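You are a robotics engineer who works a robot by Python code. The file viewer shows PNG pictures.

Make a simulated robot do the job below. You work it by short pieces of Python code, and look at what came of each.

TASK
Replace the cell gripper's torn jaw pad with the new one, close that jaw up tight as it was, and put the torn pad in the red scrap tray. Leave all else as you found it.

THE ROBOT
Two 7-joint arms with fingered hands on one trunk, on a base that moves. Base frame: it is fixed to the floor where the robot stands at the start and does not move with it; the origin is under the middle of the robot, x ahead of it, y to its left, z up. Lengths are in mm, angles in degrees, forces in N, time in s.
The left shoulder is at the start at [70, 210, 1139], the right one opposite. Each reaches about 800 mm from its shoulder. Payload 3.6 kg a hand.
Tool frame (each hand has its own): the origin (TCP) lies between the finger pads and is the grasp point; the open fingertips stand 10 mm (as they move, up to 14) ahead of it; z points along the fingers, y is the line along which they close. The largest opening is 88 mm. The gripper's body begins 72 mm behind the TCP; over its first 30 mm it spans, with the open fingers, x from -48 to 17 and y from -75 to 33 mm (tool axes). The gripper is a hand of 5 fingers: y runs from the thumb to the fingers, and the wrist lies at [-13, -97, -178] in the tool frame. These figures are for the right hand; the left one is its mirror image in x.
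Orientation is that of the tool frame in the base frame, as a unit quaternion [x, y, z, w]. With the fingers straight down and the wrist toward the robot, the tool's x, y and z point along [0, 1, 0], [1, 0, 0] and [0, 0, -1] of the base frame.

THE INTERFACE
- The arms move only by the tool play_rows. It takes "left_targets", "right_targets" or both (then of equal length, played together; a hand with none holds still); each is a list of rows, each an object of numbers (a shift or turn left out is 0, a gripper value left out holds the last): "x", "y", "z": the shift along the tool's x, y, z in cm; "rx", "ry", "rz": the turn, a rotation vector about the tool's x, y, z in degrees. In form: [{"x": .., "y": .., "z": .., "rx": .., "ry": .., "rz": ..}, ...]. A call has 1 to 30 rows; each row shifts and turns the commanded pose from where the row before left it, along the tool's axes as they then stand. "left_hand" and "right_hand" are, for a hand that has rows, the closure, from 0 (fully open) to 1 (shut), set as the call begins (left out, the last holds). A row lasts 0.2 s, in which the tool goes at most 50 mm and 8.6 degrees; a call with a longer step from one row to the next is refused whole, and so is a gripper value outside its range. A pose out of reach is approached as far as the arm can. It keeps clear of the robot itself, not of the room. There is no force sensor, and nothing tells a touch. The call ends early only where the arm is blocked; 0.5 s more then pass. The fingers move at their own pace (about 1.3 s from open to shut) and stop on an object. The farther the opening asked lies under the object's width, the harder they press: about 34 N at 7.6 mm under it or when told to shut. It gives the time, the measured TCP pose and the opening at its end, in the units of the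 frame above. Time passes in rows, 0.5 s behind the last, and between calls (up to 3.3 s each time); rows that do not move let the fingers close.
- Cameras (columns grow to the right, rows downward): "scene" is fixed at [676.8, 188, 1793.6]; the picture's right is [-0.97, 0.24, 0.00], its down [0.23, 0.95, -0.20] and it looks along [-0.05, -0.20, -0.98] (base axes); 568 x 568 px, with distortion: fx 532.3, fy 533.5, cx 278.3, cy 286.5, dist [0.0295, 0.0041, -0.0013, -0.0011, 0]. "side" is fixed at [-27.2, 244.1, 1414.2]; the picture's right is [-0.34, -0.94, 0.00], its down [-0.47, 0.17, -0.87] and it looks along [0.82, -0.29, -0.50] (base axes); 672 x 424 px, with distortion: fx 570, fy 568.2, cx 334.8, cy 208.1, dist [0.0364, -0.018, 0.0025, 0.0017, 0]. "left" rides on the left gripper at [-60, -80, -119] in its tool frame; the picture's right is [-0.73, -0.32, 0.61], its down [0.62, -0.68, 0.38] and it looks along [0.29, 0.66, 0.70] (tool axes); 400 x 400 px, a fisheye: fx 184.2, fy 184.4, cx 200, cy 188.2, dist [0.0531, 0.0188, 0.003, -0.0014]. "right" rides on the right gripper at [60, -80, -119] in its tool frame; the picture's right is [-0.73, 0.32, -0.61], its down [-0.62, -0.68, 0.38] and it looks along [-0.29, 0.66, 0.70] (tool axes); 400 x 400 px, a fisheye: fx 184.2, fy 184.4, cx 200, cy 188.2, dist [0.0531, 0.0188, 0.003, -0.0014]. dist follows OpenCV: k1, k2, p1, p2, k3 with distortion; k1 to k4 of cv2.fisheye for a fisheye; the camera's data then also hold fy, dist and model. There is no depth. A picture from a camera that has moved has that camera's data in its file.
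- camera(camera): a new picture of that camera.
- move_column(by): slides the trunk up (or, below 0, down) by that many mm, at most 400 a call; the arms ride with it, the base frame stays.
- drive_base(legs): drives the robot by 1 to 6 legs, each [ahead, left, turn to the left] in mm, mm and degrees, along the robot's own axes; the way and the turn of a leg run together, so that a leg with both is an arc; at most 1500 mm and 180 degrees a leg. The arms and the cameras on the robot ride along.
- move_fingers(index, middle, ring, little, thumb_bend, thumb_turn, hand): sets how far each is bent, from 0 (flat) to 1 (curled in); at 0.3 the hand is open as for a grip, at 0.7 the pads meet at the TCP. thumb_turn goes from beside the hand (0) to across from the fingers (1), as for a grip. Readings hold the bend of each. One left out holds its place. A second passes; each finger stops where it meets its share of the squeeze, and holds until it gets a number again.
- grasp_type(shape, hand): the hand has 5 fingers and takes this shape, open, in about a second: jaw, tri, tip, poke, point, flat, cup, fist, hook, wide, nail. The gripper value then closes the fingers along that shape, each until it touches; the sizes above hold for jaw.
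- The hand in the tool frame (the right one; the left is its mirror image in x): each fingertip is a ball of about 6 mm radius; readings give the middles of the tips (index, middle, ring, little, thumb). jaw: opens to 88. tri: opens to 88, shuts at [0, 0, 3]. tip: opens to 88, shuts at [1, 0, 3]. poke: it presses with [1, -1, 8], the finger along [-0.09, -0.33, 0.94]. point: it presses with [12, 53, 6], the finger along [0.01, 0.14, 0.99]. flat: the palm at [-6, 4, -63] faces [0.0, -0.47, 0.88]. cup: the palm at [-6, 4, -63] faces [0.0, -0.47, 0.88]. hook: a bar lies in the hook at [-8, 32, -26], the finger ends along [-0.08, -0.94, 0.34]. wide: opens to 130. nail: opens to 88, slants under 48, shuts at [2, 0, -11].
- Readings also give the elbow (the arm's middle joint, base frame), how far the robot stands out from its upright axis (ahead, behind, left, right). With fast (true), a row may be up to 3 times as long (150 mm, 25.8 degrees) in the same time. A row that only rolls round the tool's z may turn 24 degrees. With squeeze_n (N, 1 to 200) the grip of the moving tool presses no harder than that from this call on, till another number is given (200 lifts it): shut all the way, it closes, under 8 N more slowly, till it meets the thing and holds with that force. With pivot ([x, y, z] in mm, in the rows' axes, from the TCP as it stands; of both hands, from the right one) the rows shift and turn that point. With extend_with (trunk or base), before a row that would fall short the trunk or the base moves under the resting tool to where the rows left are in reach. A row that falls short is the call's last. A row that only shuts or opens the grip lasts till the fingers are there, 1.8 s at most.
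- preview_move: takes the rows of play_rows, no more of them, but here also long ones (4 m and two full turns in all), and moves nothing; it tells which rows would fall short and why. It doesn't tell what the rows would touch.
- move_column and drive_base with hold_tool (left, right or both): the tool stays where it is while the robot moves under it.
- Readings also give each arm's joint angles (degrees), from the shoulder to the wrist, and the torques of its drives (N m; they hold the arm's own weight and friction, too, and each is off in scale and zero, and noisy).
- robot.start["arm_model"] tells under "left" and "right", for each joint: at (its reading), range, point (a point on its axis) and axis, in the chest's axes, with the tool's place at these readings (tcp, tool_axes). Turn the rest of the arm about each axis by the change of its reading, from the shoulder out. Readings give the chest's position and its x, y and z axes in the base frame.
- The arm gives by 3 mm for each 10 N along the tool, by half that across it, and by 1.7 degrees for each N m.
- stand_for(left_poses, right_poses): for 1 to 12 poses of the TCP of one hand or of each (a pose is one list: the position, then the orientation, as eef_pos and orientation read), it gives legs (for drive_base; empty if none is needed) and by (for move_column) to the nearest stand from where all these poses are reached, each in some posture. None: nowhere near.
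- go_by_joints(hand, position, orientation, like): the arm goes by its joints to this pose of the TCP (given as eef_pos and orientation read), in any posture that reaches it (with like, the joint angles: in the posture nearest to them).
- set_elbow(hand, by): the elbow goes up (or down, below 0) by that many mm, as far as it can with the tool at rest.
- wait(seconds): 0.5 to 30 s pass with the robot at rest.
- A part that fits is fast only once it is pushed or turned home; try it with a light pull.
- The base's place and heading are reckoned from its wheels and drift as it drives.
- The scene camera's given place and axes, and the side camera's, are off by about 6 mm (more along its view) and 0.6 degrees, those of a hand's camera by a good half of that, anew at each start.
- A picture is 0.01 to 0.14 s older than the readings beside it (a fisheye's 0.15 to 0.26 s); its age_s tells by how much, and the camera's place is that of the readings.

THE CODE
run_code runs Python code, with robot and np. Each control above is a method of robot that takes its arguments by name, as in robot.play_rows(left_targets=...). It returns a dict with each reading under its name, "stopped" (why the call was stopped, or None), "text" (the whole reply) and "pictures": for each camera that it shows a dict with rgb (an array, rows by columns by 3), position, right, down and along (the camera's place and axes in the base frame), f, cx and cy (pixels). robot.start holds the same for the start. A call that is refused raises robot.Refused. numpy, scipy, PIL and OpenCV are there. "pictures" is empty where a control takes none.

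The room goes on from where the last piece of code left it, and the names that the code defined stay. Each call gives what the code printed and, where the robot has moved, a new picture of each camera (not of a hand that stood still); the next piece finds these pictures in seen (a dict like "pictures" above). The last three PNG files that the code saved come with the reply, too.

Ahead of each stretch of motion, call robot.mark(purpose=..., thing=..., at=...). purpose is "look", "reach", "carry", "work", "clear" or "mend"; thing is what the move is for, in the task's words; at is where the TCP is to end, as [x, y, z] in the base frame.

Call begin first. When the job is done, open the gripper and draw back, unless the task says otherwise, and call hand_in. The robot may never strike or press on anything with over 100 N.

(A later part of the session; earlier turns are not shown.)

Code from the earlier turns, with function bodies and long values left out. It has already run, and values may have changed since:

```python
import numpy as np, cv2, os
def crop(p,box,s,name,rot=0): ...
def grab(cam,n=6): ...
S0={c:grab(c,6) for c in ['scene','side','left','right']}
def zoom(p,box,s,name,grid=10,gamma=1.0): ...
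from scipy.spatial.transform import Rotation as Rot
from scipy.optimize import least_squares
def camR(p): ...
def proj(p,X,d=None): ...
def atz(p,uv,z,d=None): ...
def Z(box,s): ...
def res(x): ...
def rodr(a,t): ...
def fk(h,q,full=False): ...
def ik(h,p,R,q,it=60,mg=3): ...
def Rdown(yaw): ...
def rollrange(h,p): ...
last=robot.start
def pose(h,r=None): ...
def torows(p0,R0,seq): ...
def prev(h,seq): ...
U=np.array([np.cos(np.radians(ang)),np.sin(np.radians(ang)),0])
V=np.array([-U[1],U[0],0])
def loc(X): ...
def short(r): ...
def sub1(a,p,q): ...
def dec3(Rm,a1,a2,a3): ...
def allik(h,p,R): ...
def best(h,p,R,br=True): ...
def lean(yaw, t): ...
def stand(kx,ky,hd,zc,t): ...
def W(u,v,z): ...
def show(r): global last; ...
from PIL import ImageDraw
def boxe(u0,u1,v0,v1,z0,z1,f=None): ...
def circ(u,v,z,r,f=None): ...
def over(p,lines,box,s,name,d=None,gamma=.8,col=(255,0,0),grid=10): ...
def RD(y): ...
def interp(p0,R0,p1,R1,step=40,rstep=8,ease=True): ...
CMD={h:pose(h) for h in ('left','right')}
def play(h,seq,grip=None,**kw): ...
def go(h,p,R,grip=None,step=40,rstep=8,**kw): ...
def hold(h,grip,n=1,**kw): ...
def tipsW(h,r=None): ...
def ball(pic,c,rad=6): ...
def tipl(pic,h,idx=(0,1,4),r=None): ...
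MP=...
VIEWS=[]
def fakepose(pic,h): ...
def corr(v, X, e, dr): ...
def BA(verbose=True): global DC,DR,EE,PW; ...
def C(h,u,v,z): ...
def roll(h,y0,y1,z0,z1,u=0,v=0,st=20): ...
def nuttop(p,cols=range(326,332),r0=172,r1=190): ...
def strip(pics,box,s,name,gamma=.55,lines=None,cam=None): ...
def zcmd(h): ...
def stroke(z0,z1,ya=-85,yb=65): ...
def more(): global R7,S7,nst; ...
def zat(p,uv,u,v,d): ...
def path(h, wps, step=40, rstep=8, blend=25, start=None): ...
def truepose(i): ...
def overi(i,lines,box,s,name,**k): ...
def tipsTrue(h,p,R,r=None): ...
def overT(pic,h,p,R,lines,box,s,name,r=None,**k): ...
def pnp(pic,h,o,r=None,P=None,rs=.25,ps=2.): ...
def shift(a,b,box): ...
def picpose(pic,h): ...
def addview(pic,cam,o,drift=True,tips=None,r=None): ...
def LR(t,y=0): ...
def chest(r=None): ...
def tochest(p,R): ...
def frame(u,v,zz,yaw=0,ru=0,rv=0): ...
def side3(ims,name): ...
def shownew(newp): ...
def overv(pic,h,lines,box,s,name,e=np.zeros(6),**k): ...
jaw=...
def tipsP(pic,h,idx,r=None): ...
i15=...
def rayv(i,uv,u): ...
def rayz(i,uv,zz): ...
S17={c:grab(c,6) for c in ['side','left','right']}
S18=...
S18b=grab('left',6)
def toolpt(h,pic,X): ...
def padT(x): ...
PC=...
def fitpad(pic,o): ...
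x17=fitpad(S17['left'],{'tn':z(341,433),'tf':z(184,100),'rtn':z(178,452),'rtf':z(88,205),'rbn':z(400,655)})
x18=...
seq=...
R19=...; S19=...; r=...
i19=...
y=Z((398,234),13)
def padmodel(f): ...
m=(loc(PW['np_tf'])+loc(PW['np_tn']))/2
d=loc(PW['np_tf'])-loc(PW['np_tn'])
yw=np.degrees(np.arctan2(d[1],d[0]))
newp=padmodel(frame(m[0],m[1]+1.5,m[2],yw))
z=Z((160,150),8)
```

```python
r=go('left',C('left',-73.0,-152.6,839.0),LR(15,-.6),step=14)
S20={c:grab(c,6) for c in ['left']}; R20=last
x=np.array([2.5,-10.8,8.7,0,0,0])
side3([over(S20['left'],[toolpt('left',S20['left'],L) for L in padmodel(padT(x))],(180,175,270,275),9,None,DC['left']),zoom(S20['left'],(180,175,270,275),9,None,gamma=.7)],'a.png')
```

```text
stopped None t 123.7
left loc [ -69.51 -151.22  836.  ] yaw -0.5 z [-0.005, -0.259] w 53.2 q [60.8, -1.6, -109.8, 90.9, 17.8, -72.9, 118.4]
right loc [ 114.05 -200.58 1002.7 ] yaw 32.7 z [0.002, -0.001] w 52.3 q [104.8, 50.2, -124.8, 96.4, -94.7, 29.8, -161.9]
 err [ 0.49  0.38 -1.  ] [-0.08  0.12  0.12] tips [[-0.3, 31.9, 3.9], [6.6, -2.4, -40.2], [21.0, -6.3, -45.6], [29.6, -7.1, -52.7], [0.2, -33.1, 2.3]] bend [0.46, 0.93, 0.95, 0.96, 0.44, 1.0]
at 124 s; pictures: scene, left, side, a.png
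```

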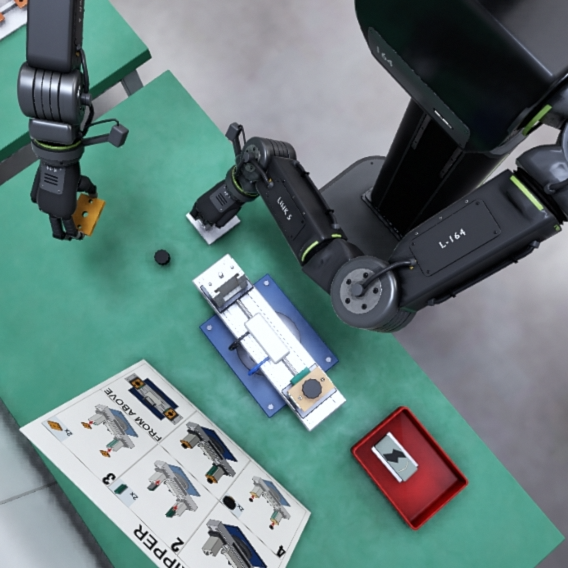

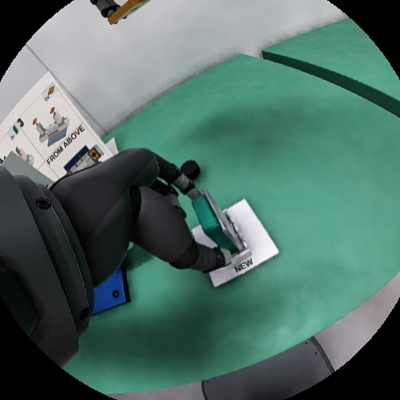

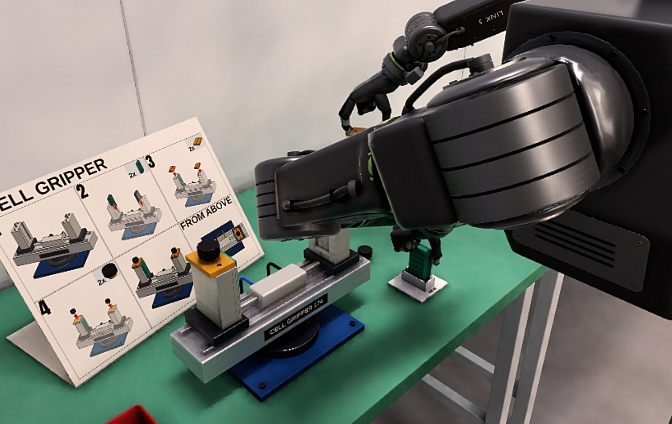

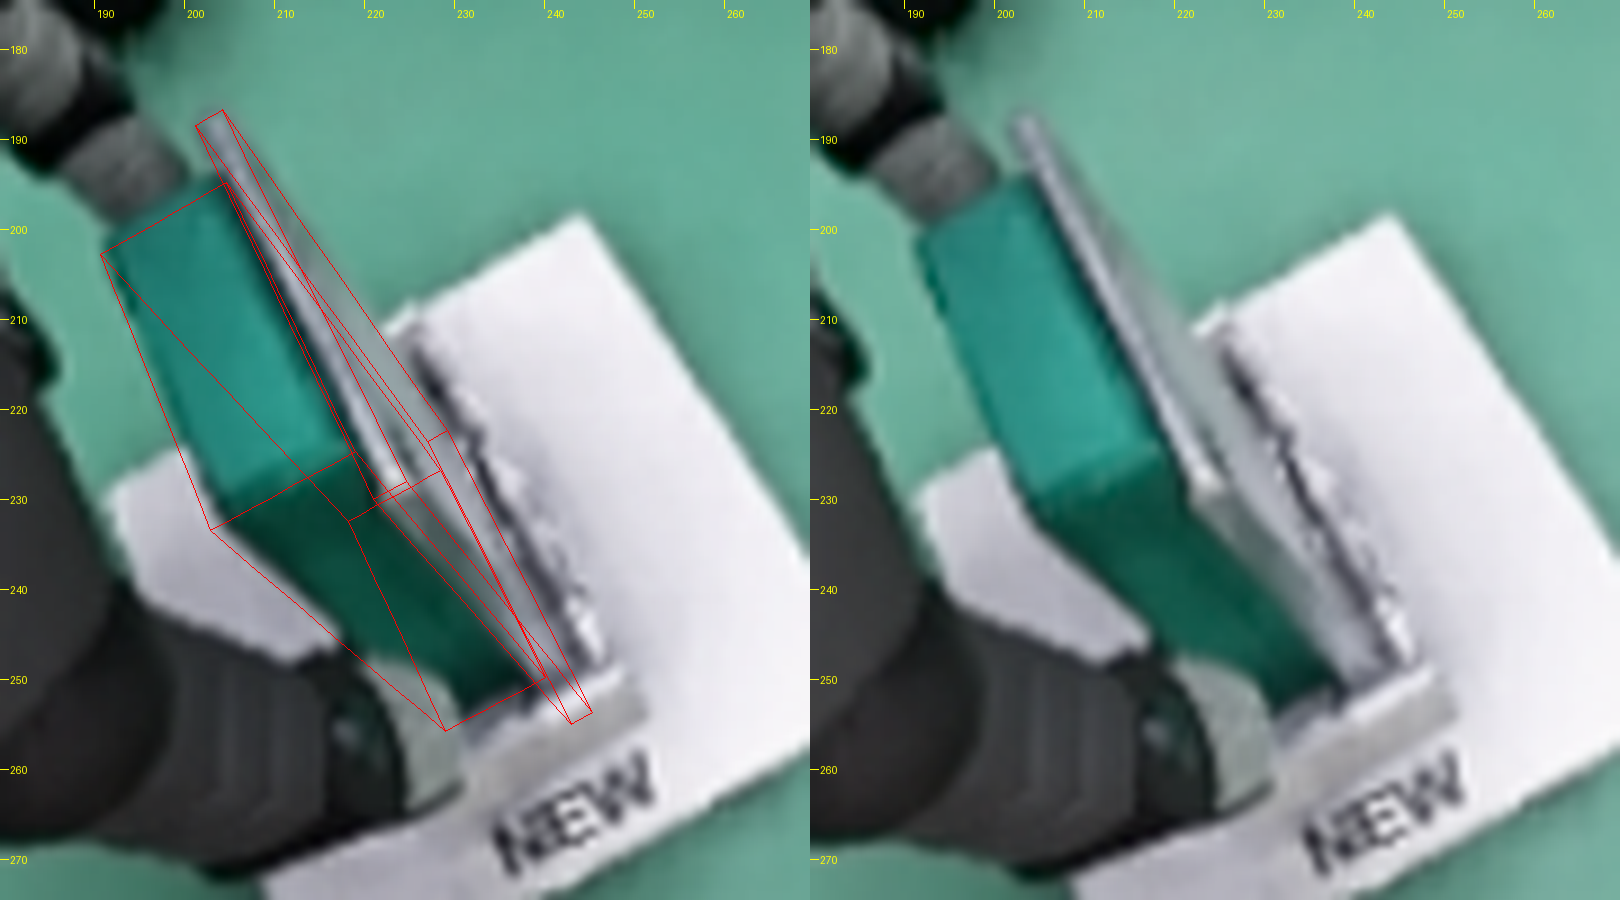

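```python
pn=CMD['left'][0]; Rn=CMD['left'][1]
seq=path('left',[(pn+[0,0,30],Rn,10),(C('left',-72,-140,960),LR(15),35),(C('left',-55,-75,1062),LR(15),35),(C('left',-4.3,26.0,1068),LR(15),30),(C('left',-4.3,26.0,1045),LR(15),10)])
r=prev('left',seq); print(len(seq),short(r))
if 'every row' in r['text']:
    r=hold('left',1.0,n=4)
    S21=grab('left',4)
    robot.mark(purpose='carry',thing='new jaw pad to the slot of the jaw',at=C('left',-4.3,26.0,957).tolist())
    r=play('left',seq)
    S22={c:grab(c,6) for c in ['side','left','right']}; R22=last
    strip([S21,S22['left']],(180,175,280,285),8,'a.png',gamma=.7)
    side3([zoom(S22['side'],(290,145,360,235),10,None,gamma=.7),zoom(S22['right'],(0,20,80,120),9,None,gamma=.7)],'b.png')
```

```text
17 every row is in reach
stopped None t 126.4
left loc [ -70.68 -151.13  836.2 ] yaw -0.6 z [-0.006, -0.26] w 28.4 q [60.8, -1.6, -109.7, 91.1, 17.9, -72.9, 118.4]
right loc [ 114.   -200.45 1002.8 ] yaw 32.7 z [0.002, -0.001] w 52.3 q [104.8, 50.1, -124.8, 96.4, -94.6, 29.8, -161.9]
 err [-0.68  0.47 -0.8 ] [-0.16  0.18  0.01] tips [[0.4, 28.1, 2.7], [7.3, -2.9, -47.6], [21.4, -5.7, -52.9], [29.3, -7.2, -56.7], [0.0, -10.8, 1.0]] bend [0.5, 0.99, 1.0, 1.0, 0.63, 1.0]
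stopped None t 130.3
left loc [  -0.15   27.   1041.7 ] yaw 0.0 z [-0.0, -0.257] w 28.4 q [104.2, 31.6, -114.3, 124.6, 47.9, -62.3, 113.1]
right loc [ 114.21 -200.   1002.7 ] yaw 32.7 z [0.002, -0.001] w 52.3 q [104.7, 50.2, -124.9, 96.5, -94.8, 29.6, -161.8]
 err [ 1.15 -0.   -1.3 ] [0.1  0.06 0.02] tips [[0.4, 28.1, 2.7], [7.4, -1.6, -49.1], [21.1, -4.0, -54.2], [31.3, -4.8, -60.3], [0.0, -10.8, 1.0]] bend [0.5, 1.0, 1.0, 1.0, 0.63, 1.0]
at 130 s; pictures: scene, left, side, a.png, b.png
```

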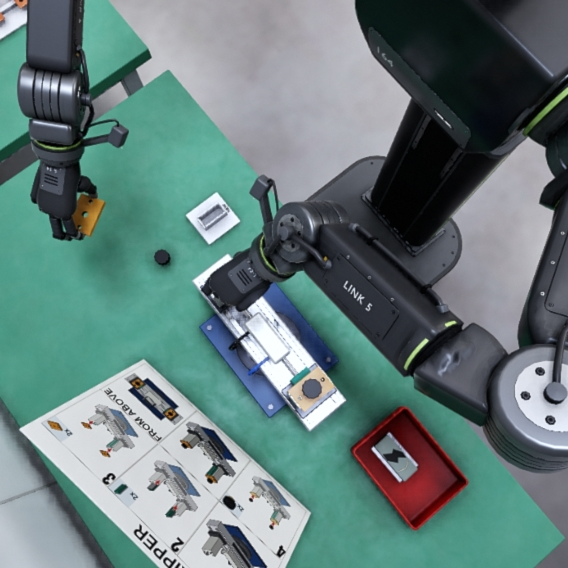

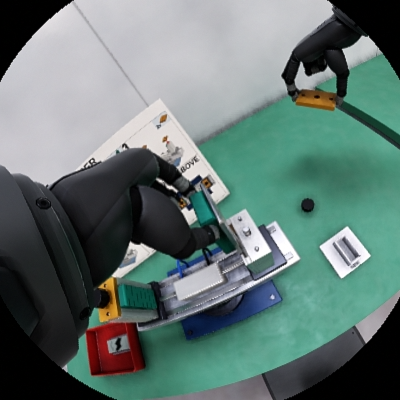

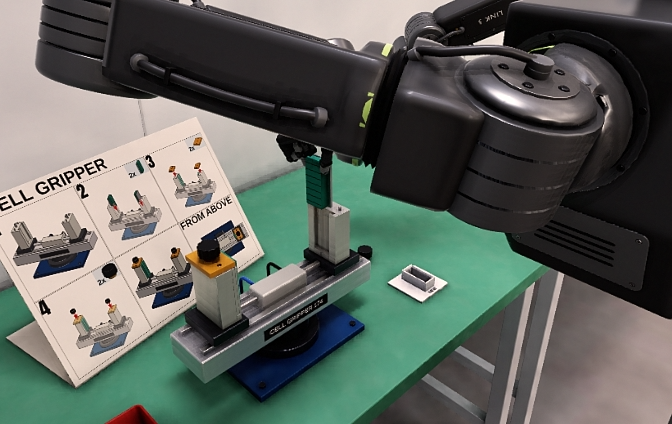

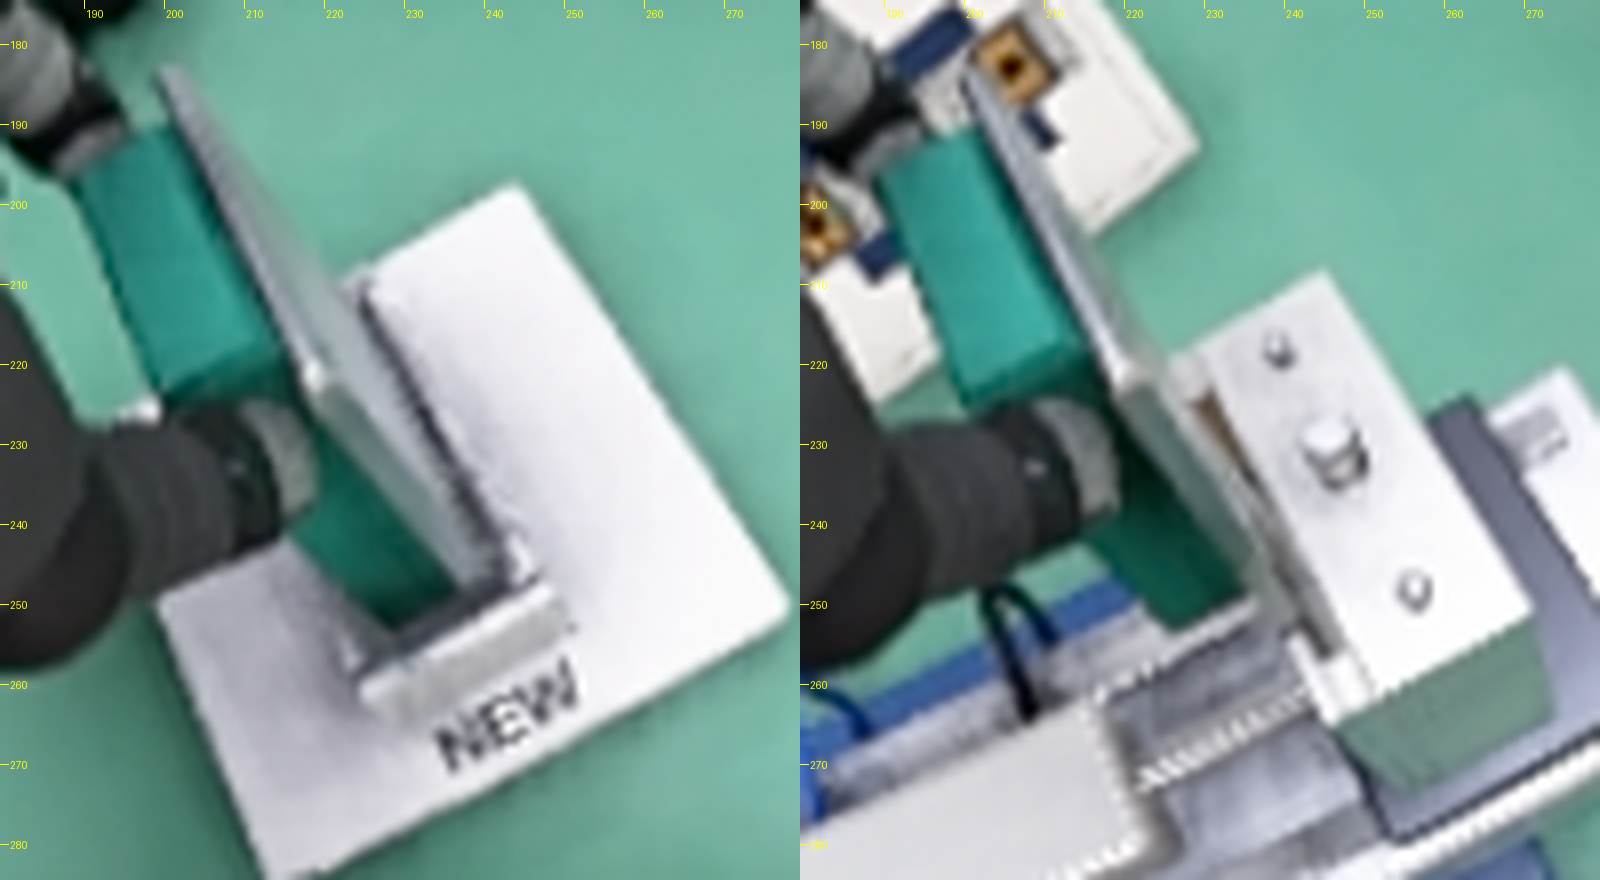

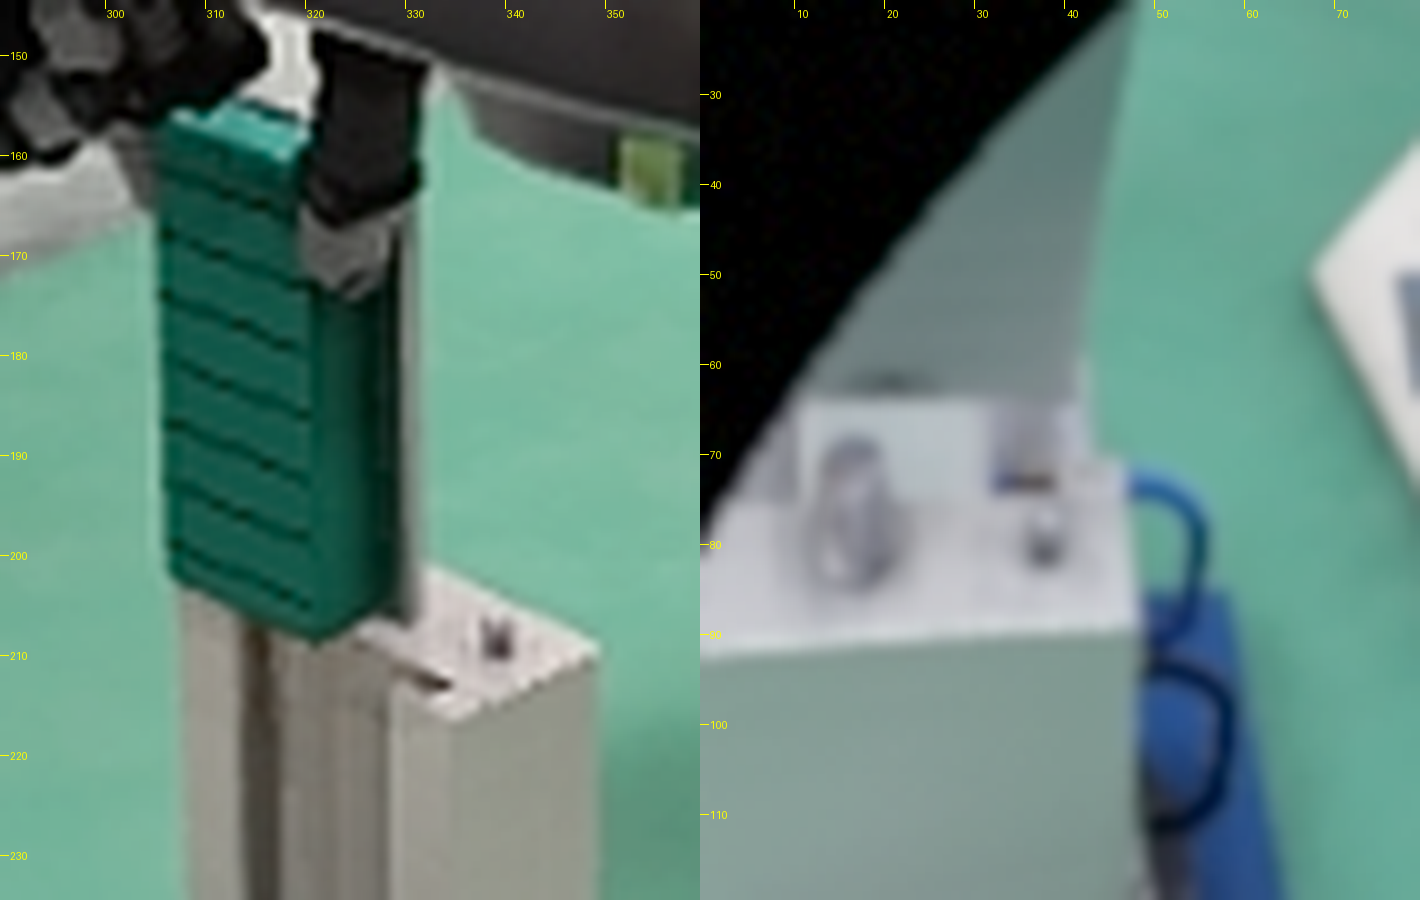

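```python
z=Z((180,175),8); y=Z((0,20),9)
i22=addview(S22['left'],'left',{'jaw_ff':z(1168-800,357),'jaw_bf':z(1325-800,269),'jaw_bn':z(1535-800,608),'jaw_fn':z(1329-800,722),'stud':z(1331-800,434),'railRf':z(1564-800,365)})
i22r=addview(S22['right'],'right',{'jaw_bf':y(1143-700,625),'jaw_ff':y(1126-700,459),'stud':y(856-700,452)})
overv(S22['left'],'left',[PW[n][None] for n in PW],(130,190,390,350),5,'b.png',gamma=.8)
overv(S22['right'],'right',[PW[n][None] for n in PW],(0,40,130,310),4,'c.png',gamma=.8)
zoom(S22['left'],(205,210,275,275),16,'a.png',gamma=.9)
```

```text
at 130 s; pictures: b.png, c.png, a.png
```

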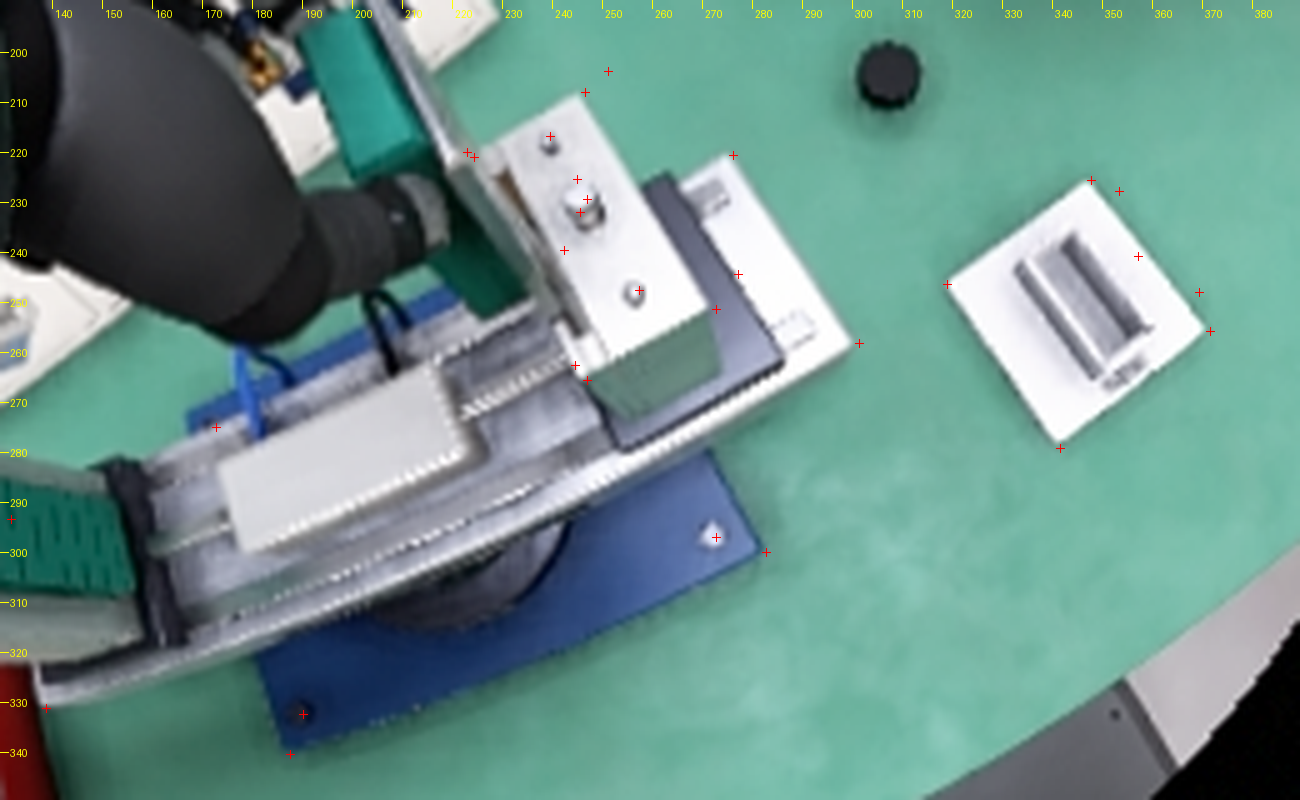

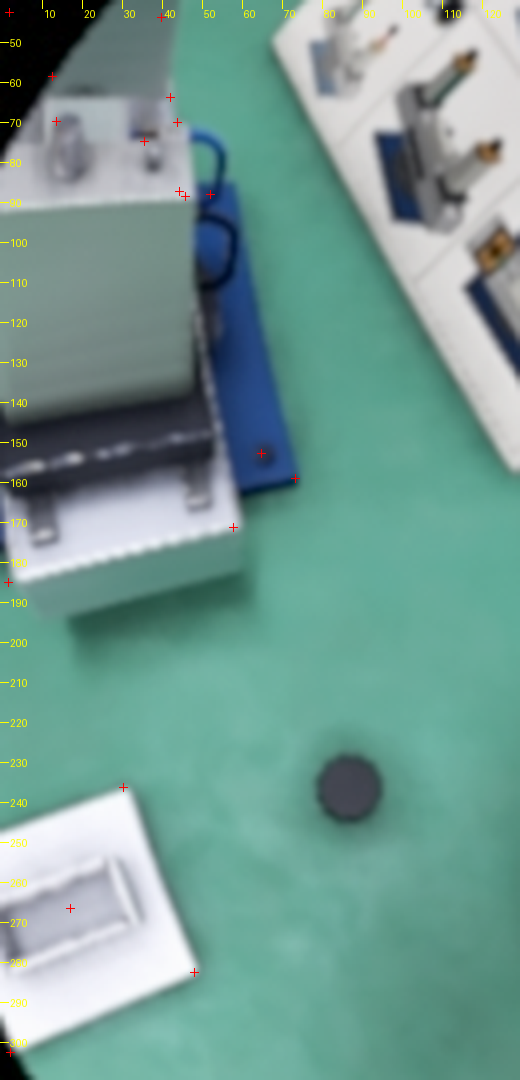

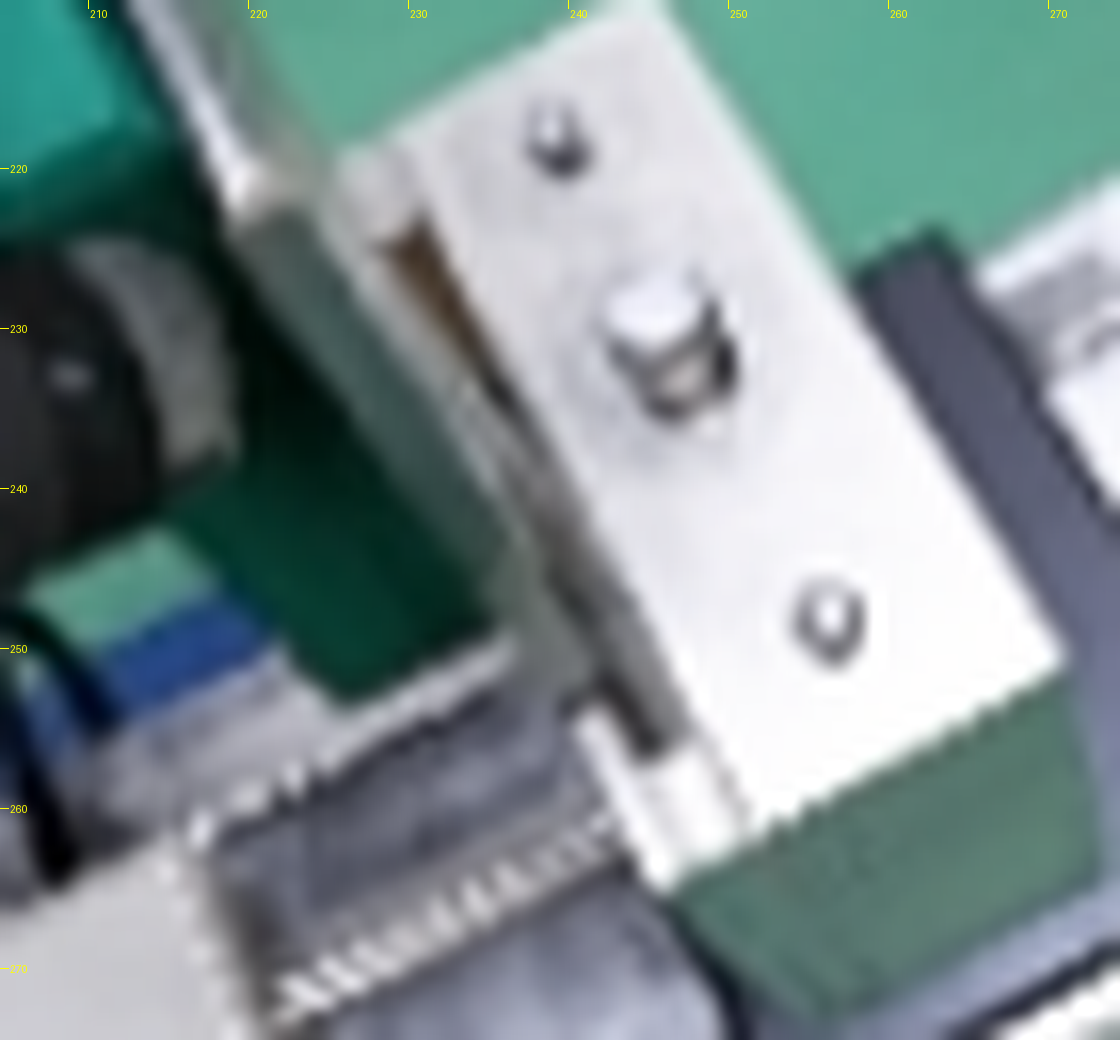

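```python
y=Z((130,190),5); VIEWS[i22]['o'].update({'boltRn':y(712,535),'boltLn':y(300,712),'blueRn':y(762,550),'blueLn':y(286,753),'railRn':y(853,342),'railLn':y(41,708),'hold_ff':y(944,284),'hold_fn':y(1057,445),'hold_bn':y(1206,329),'hold_bf':y(1087,178)})
y=Z((0,40),4); VIEWS[i22r]['o'].update({'boltRf':y(264,455),'blueRf':y(298,480),'railRf':y(241,528),'railRn':y(15,584),'hold_ff':y(129,786),'hold_bf':y(199,973)})
y=Z((205,210),16); VIEWS[i22]['o'].update({'jaw_bn':y(1070,661),'jaw_fn':y(659,897),'stud':y(657,306)})
BA(False); print(EE[i22],truepose(i22),EE[i22r])
for k in (i22,i22r):
    v=VIEWS[k]; print({n:np.round(proj(v['pic'],corr(v,PW[n],EE[k],DR),DC[v['cam']])[0]-uv,1).tolist() for n,uv in v['o'].items() if n[:3] in('jaw','stu')})
from scipy.ndimage import map_coordinates
def viewproj(i):
    v=VIEWS[i]; e=EE[i].copy(); dr=DR.copy(); d=DC[v['cam']].copy()
    return lambda X:proj(v['pic'],corr(v,np.atleast_2d(X),e,dr),d)
def findedge(img,a,b,rng=2.0):
    # a,b pixel points along the edge; returns offset along the normal at their middle
    t=(b-a)/np.linalg.norm(b-a); n=np.array([-t[1],t[0]]); s=np.arange(-rng-1,rng+1.01,.125)
    P=np.linspace(a,b,7)[:,None,:]+s[None,:,None]*n
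    prof=np.stack([map_coordinates(img[:,:,c].astype(float),[P[...,1],P[...,0]],order=3,mode='nearest').mean(0) for c in range(3)],1)
    g=np.linalg.norm(prof[8:]-prof[:-8],axis=1); ss=s[4:-4]; k=np.abs(ss)<=rng; j=np.argmax(np.where(k,g,0))
    return (a+b)/2+ss[j]*n,n,g[j]
def fitedges(model,x0,prior,views,it=3,rng=(2.5,1.5,1.2),ming=14,verbose=True):
    x=np.array(x0,float)
    for k in range(it):
        M=[]
        for vi,(img,pr,edges,sg) in enumerate(views):
            for nm,(A,B,n) in edges(x).items():
                for j in range(n):
                    f=model(x); A_,B_=np.array(A,float),np.array(B,float)
                    q=pr(np.array([f(*(A_+(B_-A_)*t)) for t in (j/n,(j+1)/n)]))
                    m,nn,g=findedge(img,q[0],q[1],rng[k])
                    if g>ming: M.append((vi,nm,(j+.5)/n,m,nn))
        def res(x):
            f=model(x); E=[v[2](x) for v in views]; r=[]
            for vi,nm,t,m,nn in M:
                A,B,_=E[vi][nm]; r.append((views[vi][1](f(*(np.array(A)+(np.array(B)-np.array(A))*t)))[0]-m)@nn/views[vi][3])
            return np.r_[r,(x-x0)/prior]
        s=least_squares(res,x,loss='soft_l1'); x=s.x
    if verbose:
        d={}
        for (vi,nm,t,m,nn),r_ in zip(M,s.fun): d.setdefault((vi,nm),[]).append(round(r_*views[vi][3],2))
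        for k_,v_ in d.items(): print('  ',k_,v_)
        print('x',x,'sd',np.sqrt(np.diag(np.linalg.inv(s.jac.T@s.jac))))
    return x
def padframe(x):  # x: u,v,z of the plate's bottom middle; tilts about u, v; yaw
    f=frame(x[0],x[1],x[2],x[5],x[3],x[4]); return lambda a,b,c:f(a,b+1.5,c+80)
eL=lambda x:{'plate near front':((-22,0,-10),(-22,0,-60),3),'rub bottom':((-x[6],2,-77.5),(-x[6],10,-77.5),1),'rub front v':((-x[6]+1,x[7],-50),(-x[6]+1,x[7],-72),2),'rub top front':((-8,x[7],-3.5),(10,x[7],-3.5),2),'plate far back':((22,-3,-30),(22,-3,-65),2),'plate top front':((-18,0,0),(10,0,0),3),'rub top far':((x[6],2,-2.5),(x[6],10,-2.5),1)}
eS=lambda x:{'rub far v':((x[6]-.7,x[7]-.7,-25),(x[6]-.7,x[7]-.7,-70),3),'plate near back':((-22,-3,-20),(-22,-3,-68),3),'rub bottom front':((-12,x[7]-.5,-77),(12,x[7]-.5,-77),2),'rub bottom side':((-x[6],2,-77),(-x[6],10,-77),1),'plate near front':((-22,0,-25),(-22,0,-75),3)}
eR=lambda x:{'far':((22,0,-35),(22,0,-70),3),'bottom':((-12,-3,-80),(14,-3,-80),3)}
prS=lambda X:proj(S0['side'],X,DC['side'])
x0=np.array([4,15.3,976,0,0,0,16,13.]); 
def showpad(x,L,Rr,S,il,ir):
    f=padframe(x); m=boxe(-22,22,-3,0,-80,0,f)+boxe(-x[6],x[6],0,x[7],-77.5,-2.5,f)+jaw[-1:]+jaw[4:8]
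    overi(il,m,(182,175,262,275),11,'a.png'); side3([over(S,m,(298,148,352,222),12,None,DC['side']),overi(ir,m,(0,20,60,100),11,None)],'b.png')
vw=[(S22['left']['rgb'],viewproj(i22),eL,.3),(S22['side']['rgb'],prS,eS,.3),(S22['right']['rgb'],viewproj(i22r),eR,.4)]
xp=fitedges(padframe,x0,np.array([5,5,5,5,5,5,.7,.7]),vw)
showpad(xp,0,0,S22['side'],i22,i22r)
```

```text
[ 0.34  1.03  0.41  0.07 -0.06  0.05] [  -2.69   27.19 1045.41] [ 2.52  0.08 -0.04 -0.06  0.14 -0.05]
{'jaw_ff': [-2.3, 1.3], 'jaw_bf': [0.1, -0.5], 'jaw_bn': [0.1, 0.0], 'jaw_fn': [-0.0, -0.4], 'stud': [0.0, 0.1]}
{'jaw_bf': [-0.1, -0.1], 'jaw_ff': [-0.3, 0.0], 'stud': [-0.1, 0.1]}
   (0, 'plate near front') [np.float64(-0.73), np.float64(-0.49), np.float64(0.12)]
   (0, 'rub bottom') [np.float64(0.46)]
   (0, 'rub front v') [np.float64(0.42), np.float64(0.54)]
   (0, 'rub top front') [np.float64(0.31), np.float64(0.3)]
   (0, 'plate far back') [np.float64(-0.18), np.float64(0.8)]
   (0, 'plate top front') [np.float64(-0.41), np.float64(-0.3), np.float64(-0.19)]
   (0, 'rub top far') [np.float64(0.03)]
   (1, 'rub far v') [np.float64(0.1), np.float64(0.07), np.float64(0.04)]
   (1, 'plate near back') [np.float64(-0.54), np.float64(-0.57), np.float64(-0.23)]
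   (1, 'rub bottom front') [np.float64(0.64), np.float64(0.36)]
   (1, 'rub bottom side') [np.float64(0.99)]
   (1, 'plate near front') [np.float64(0.83), np.float64(0.92), np.float64(1.01)]
   (2, 'far') [np.float64(0.32), np.float64(0.23), np.float64(0.39)]
   (2, 'bottom') [np.float64(1.21), np.float64(1.23), np.float64(1.24)]
x [  2.65  18.19 975.08   2.97   2.82   0.27  16.44  14.23] sd [0.55 0.38 0.52 0.36 0.99 0.58 0.47 0.29]
at 130 s; pictures: a.png, b.png
```

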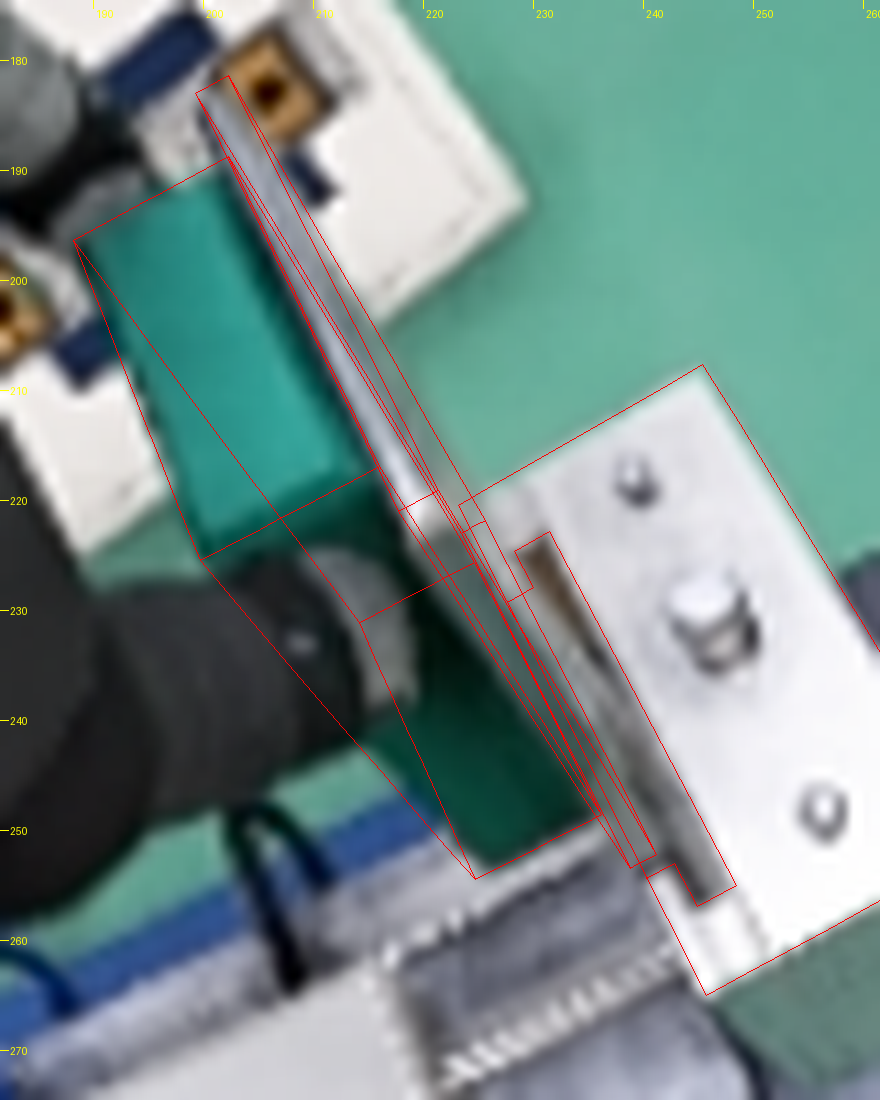

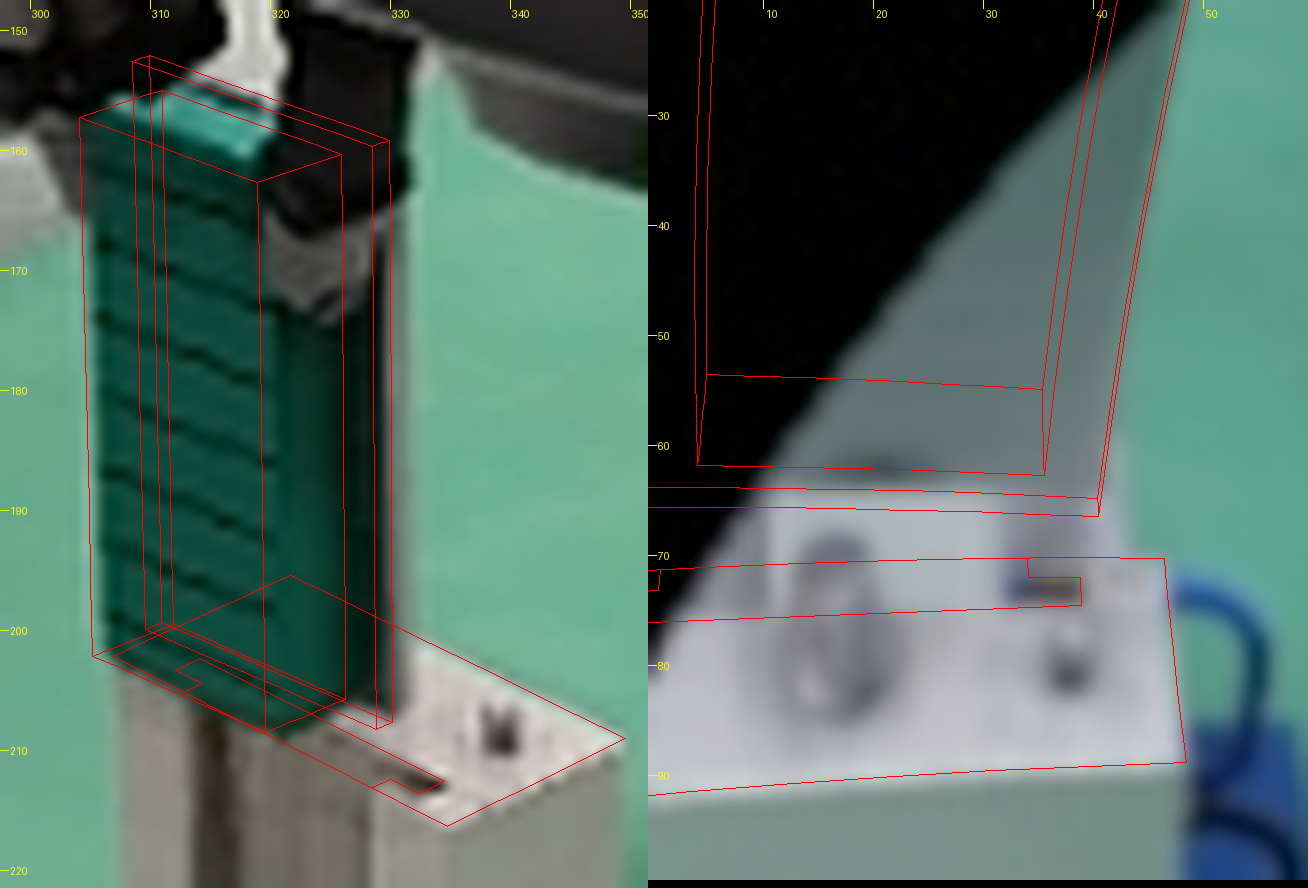

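```python
VIEWS[i22]['o'].pop('jaw_ff')
z=Z((180,175),8)
i17=addview(S17['left'],'left',{'jaw_bf':z(1305-800,213),'jaw_bn':z(1536-800,584),'jaw_fn':z(1313-800,712),'stud':z(1310-800,390),'railRf':z(1568-800,335)})
BA(False)
JP=dict(u0=-32.3,u1=31.7,v0=-13.2,v1=19.3)
def jawfit(i,pic,edges):
    v=VIEWS[i]; pr0=viewproj(i)
    mod=lambda x:frame(x[0],x[1],x[2]+967,x[5],x[3],x[4])
    x=fitedges(mod,np.zeros(6),np.array([1.5,1.5,1.,.15,.15,.3]),[(pic['rgb'],pr0,lambda x:edges,.25)],rng=(1.5,1.,1.))
    f=mod(x); return lambda X:pr0(np.array([f(*(loc(a)-[0,0,967])) for a in np.atleast_2d(X)]))
jeL={'far':((31.7,12,0),(31.7,-11,0),2),'back':((28,-13.2,0),(-28,-13.2,0),4),'near':((-32.3,-10,0),(-32.3,17,0),3),'vback':((-32.3,-13.2,-10),(-32.3,-13.2,-80),2),'vfront':((-32.3,19.3,-15),(-32.3,19.3,-80),2)}
jeS={'near v':((-32.3,-13.2,-5),(-32.3,-13.2,-65),3),'far v':((31.7,19.3,-25),(31.7,19.3,-75),3),'back':((-5,-13.2,0),(-30,-13.2,0),2),'near':((-32.3,-10,0),(-32.3,17,0),2)}
jeR={'back':((28,-13.2,0),(-10,-13.2,0),3),'far':((31.7,-10,0),(31.7,16,0),2),'v':((31.7,-13.2,-8),(31.7,-13.2,-70),3)}
pL22=jawfit(i22,S22['left'],jeL); pL17=jawfit(i17,S17['left'],jeL); pS=jawfit(1,S22['side'],jeS); pR=jawfit(i22r,S22['right'],jeR)
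```

```text
(0, 'far') [np.float64(-0.11), np.float64(-0.11)]
   (0, 'back') [np.float64(-0.12), np.float64(-0.0), np.float64(0.12), np.float64(0.12)]
   (0, 'near') [np.float64(-0.01), np.float64(-0.14), np.float64(-0.01)]
   (0, 'vback') [np.float64(-0.13), np.float64(-0.0)]
   (0, 'vfront') [np.float64(-0.13), np.float64(0.12)]
x [ 0.29  0.26 -0.77  0.    0.01  0.03] sd [0.27 0.14 0.77 0.14 0.15 0.24]
   (0, 'far') [np.float64(0.03), np.float64(0.03)]
   (0, 'back') [np.float64(-0.12), np.float64(0.0), np.float64(0.12), np.float64(0.12)]
   (0, 'near') [np.float64(0.08), np.float64(-0.05), np.float64(-0.05)]
   (0, 'vback') [np.float64(-0.13), np.float64(0.24)]
   (0, 'vfront') [np.float64(-0.11), np.float64(-0.11)]
x [-0.21  0.38  0.83  0.01  0.03  0.02] sd [0.25 0.13 0.65 0.14 0.15 0.24]
   (0, 'near v') [np.float64(-0.25), np.float64(-0.12), np.float64(-0.12)]
   (0, 'far v') [np.float64(0.0), np.float64(0.13), np.float64(0.13)]
   (0, 'back') [np.float64(0.0), np.float64(0.25)]
   (0, 'near') [np.float64(0.12), np.float64(0.12)]
x [-0.07 -0.11 -0.33 -0.01 -0.01 -0.07] sd [0.85 0.82 0.68 0.15 0.15 0.3 ]
   (0, 'back') [np.float64(-0.04), np.float64(-0.04), np.float64(0.09)]
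   (0, 'far') [np.float64(0.1), np.float64(-0.02)]
   (0, 'v') [np.float64(0.04), np.float64(1.03), np.float64(-0.35)]
x [ 0.22 -0.73 -0.34  0.    0.    0.03] sd [0.21 1.02 0.89 0.15 0.15 0.28]
at 130 s; pictures: none, as the robot has not moved
```

```python
def padframe(x):
    f=frame(x[0],x[1],x[2],x[5],x[3],x[4]); return lambda a,b,c:f(a,b+2,c+80)
# x6 rubber half width, x7 rubber thickness, x8 plate half width, x9 plate thickness, x10 rubber bottom
def eL(x):
    w,t,pw,pt,zb=x[6:11]
    return {'plate near front':((-pw,0,-10),(-pw,0,-62),4),'rub bottom':((-w,2,zb),(-w,10,zb),1),'rub front v':((-w+.5,t,-52),(-w+.5,t,-72),2),'rub top front':((-8,t,-3.5),(10,t,-3.5),2),'plate far back':((pw,-pt,-25),(pw,-pt,-55),2),'plate near back':((-pw,-pt,-10),(-pw,-pt,-50),3),'rub top far':((w,2,-2.5),(w,10,-2.5),1)}
def eS(x):
    w,t,pw,pt,zb=x[6:11]
    return {'rub far v':((w-.7,t-.7,-22),(w-.7,t-.7,-55),3),'plate near back':((-pw,-pt,-20),(-pw,-pt,-55),3),'rub bottom front':((-12,t-.5,zb+.5),(12,t-.5,zb+.5),2),'rub bottom side':((-w,3,zb),(-w,10,zb),1),'plate near front':((-pw,0,-25),(-pw,0,-62),3)}
def eR(x):
    w,t,pw,pt,zb=x[6:11]
    return {'far':((pw,0,-30),(pw,0,-62),4)}
pri=np.array([5,5,5,5,5,5,.7,.7,.7,.5,.3])
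x22=fitedges(padframe,np.array([3,16.5,976,2,1,0,16,13.5,22,4,-77.5]),pri,[(S22['left']['rgb'],pL22,eL,.3),(S22['side']['rgb'],pS,eS,.3),(S22['right']['rgb'],pR,eR,.4)])
x17=fitedges(padframe,np.array([0,13.8,957,0,1,0,16,13.5,22,4,-77.5]),pri,[(S17['left']['rgb'],pL17,eL,.3),(S17['side']['rgb'],pS,eS,.3),(S17['right']['rgb'],pR,eR,.4)])
def ov(pic,pr,lines,box,s,gamma=.8):
    im=zoom(pic,box,s,None,10,gamma); dr=ImageDraw.Draw(im)
    for L in lines:
        q=(pr(L)-np.array(box[:2])+.5)*s; dr.line([tuple(a) for a in q],fill=(255,0,0),width=1)
    return im
def pm(x):
    f=padframe(x); return boxe(-x[8],x[8],-x[9],0,-80,0,f)+boxe(-x[6],x[6],0,x[7],x[10],-2.5,f)+jaw[-1:]
side3([ov(S22['left'],pL22,pm(x22),(182,175,255,270),11),ov(S17['left'],pL17,pm(x17),(182,175,255,270),11)],'a.png')
side3([ov(S22['side'],pS,pm(x22),(298,148,345,225),12),ov(S17['side'],pS,pm(x17),(298,148,345,225),12)],'b.png')
side3([ov(S22['right'],pR,pm(x22),(0,20,60,100),11),ov(S17['right'],pR,pm(x17),(0,20,60,100),11)],'c.png')
```

```text
(0, 'plate near front') [np.float64(-0.13), np.float64(-0.03), np.float64(-0.18), np.float64(0.05)]
   (0, 'rub bottom') [np.float64(-0.1)]
   (0, 'rub front v') [np.float64(0.03), np.float64(0.02)]
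   (0, 'rub top front') [np.float64(0.03), np.float64(0.01)]
   (0, 'plate far back') [np.float64(0.02)]
   (0, 'plate near back') [np.float64(0.11), np.float64(0.21), np.float64(-0.06)]
   (0, 'rub top far') [np.float64(-0.32)]
   (1, 'rub far v') [np.float64(0.23), np.float64(0.1), np.float64(-0.16)]
   (1, 'plate near back') [np.float64(-0.43), np.float64(-0.56), np.float64(-0.69)]
   (1, 'rub bottom front') [np.float64(0.39), np.float64(0.0)]
   (1, 'rub bottom side') [np.float64(0.21)]
   (1, 'plate near front') [np.float64(1.07), np.float64(1.06), np.float64(1.05)]
   (2, 'far') [np.float64(-0.17), np.float64(-0.04), np.float64(-0.05), np.float64(0.07)]
x [  2.56  17.01 974.37   1.93   3.56   0.75  16.66  13.63  21.72   3.73 -77.74] sd [0.56 0.32 0.47 0.28 0.91 0.44 0.39 0.23 0.29 0.21 0.39]
   (0, 'plate near front') [np.float64(0.11), np.float64(-1.14), np.float64(0.24), np.float64(-1.13)]
   (0, 'rub bottom') [np.float64(-0.23)]
   (0, 'rub front v') [np.float64(0.05), np.float64(0.05)]
   (0, 'rub top front') [np.float64(0.09), np.float64(-0.15)]
   (0, 'plate far back') [np.float64(0.08)]
   (0, 'plate near back') [np.float64(-0.01), np.float64(0.12), np.float64(-0.0)]
   (0, 'rub top far') [np.float64(-0.05)]
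   (1, 'rub far v') [np.float64(-0.07), np.float64(-0.08), np.float64(-0.33)]
   (1, 'plate near back') [np.float64(-1.12), np.float64(-1.0), np.float64(0.12)]
   (1, 'rub bottom front') [np.float64(-0.55), np.float64(0.46)]
   (1, 'rub bottom side') [np.float64(0.24)]
   (1, 'plate near front') [np.float64(0.75), np.float64(1.0), np.float64(0.37)]
   (2, 'far') [np.float64(-0.42), np.float64(-0.16), np.float64(0.34), np.float64(-0.03)]
x [ -0.1   14.62 954.72  -0.58   2.87  -0.25  16.45  13.68  22.71   3.87 -77.53] sd [0.63 0.37 0.46 0.32 1.06 0.46 0.44 0.27 0.27 0.23 0.29]
at 130 s; pictures: a.png, b.png, c.png
```

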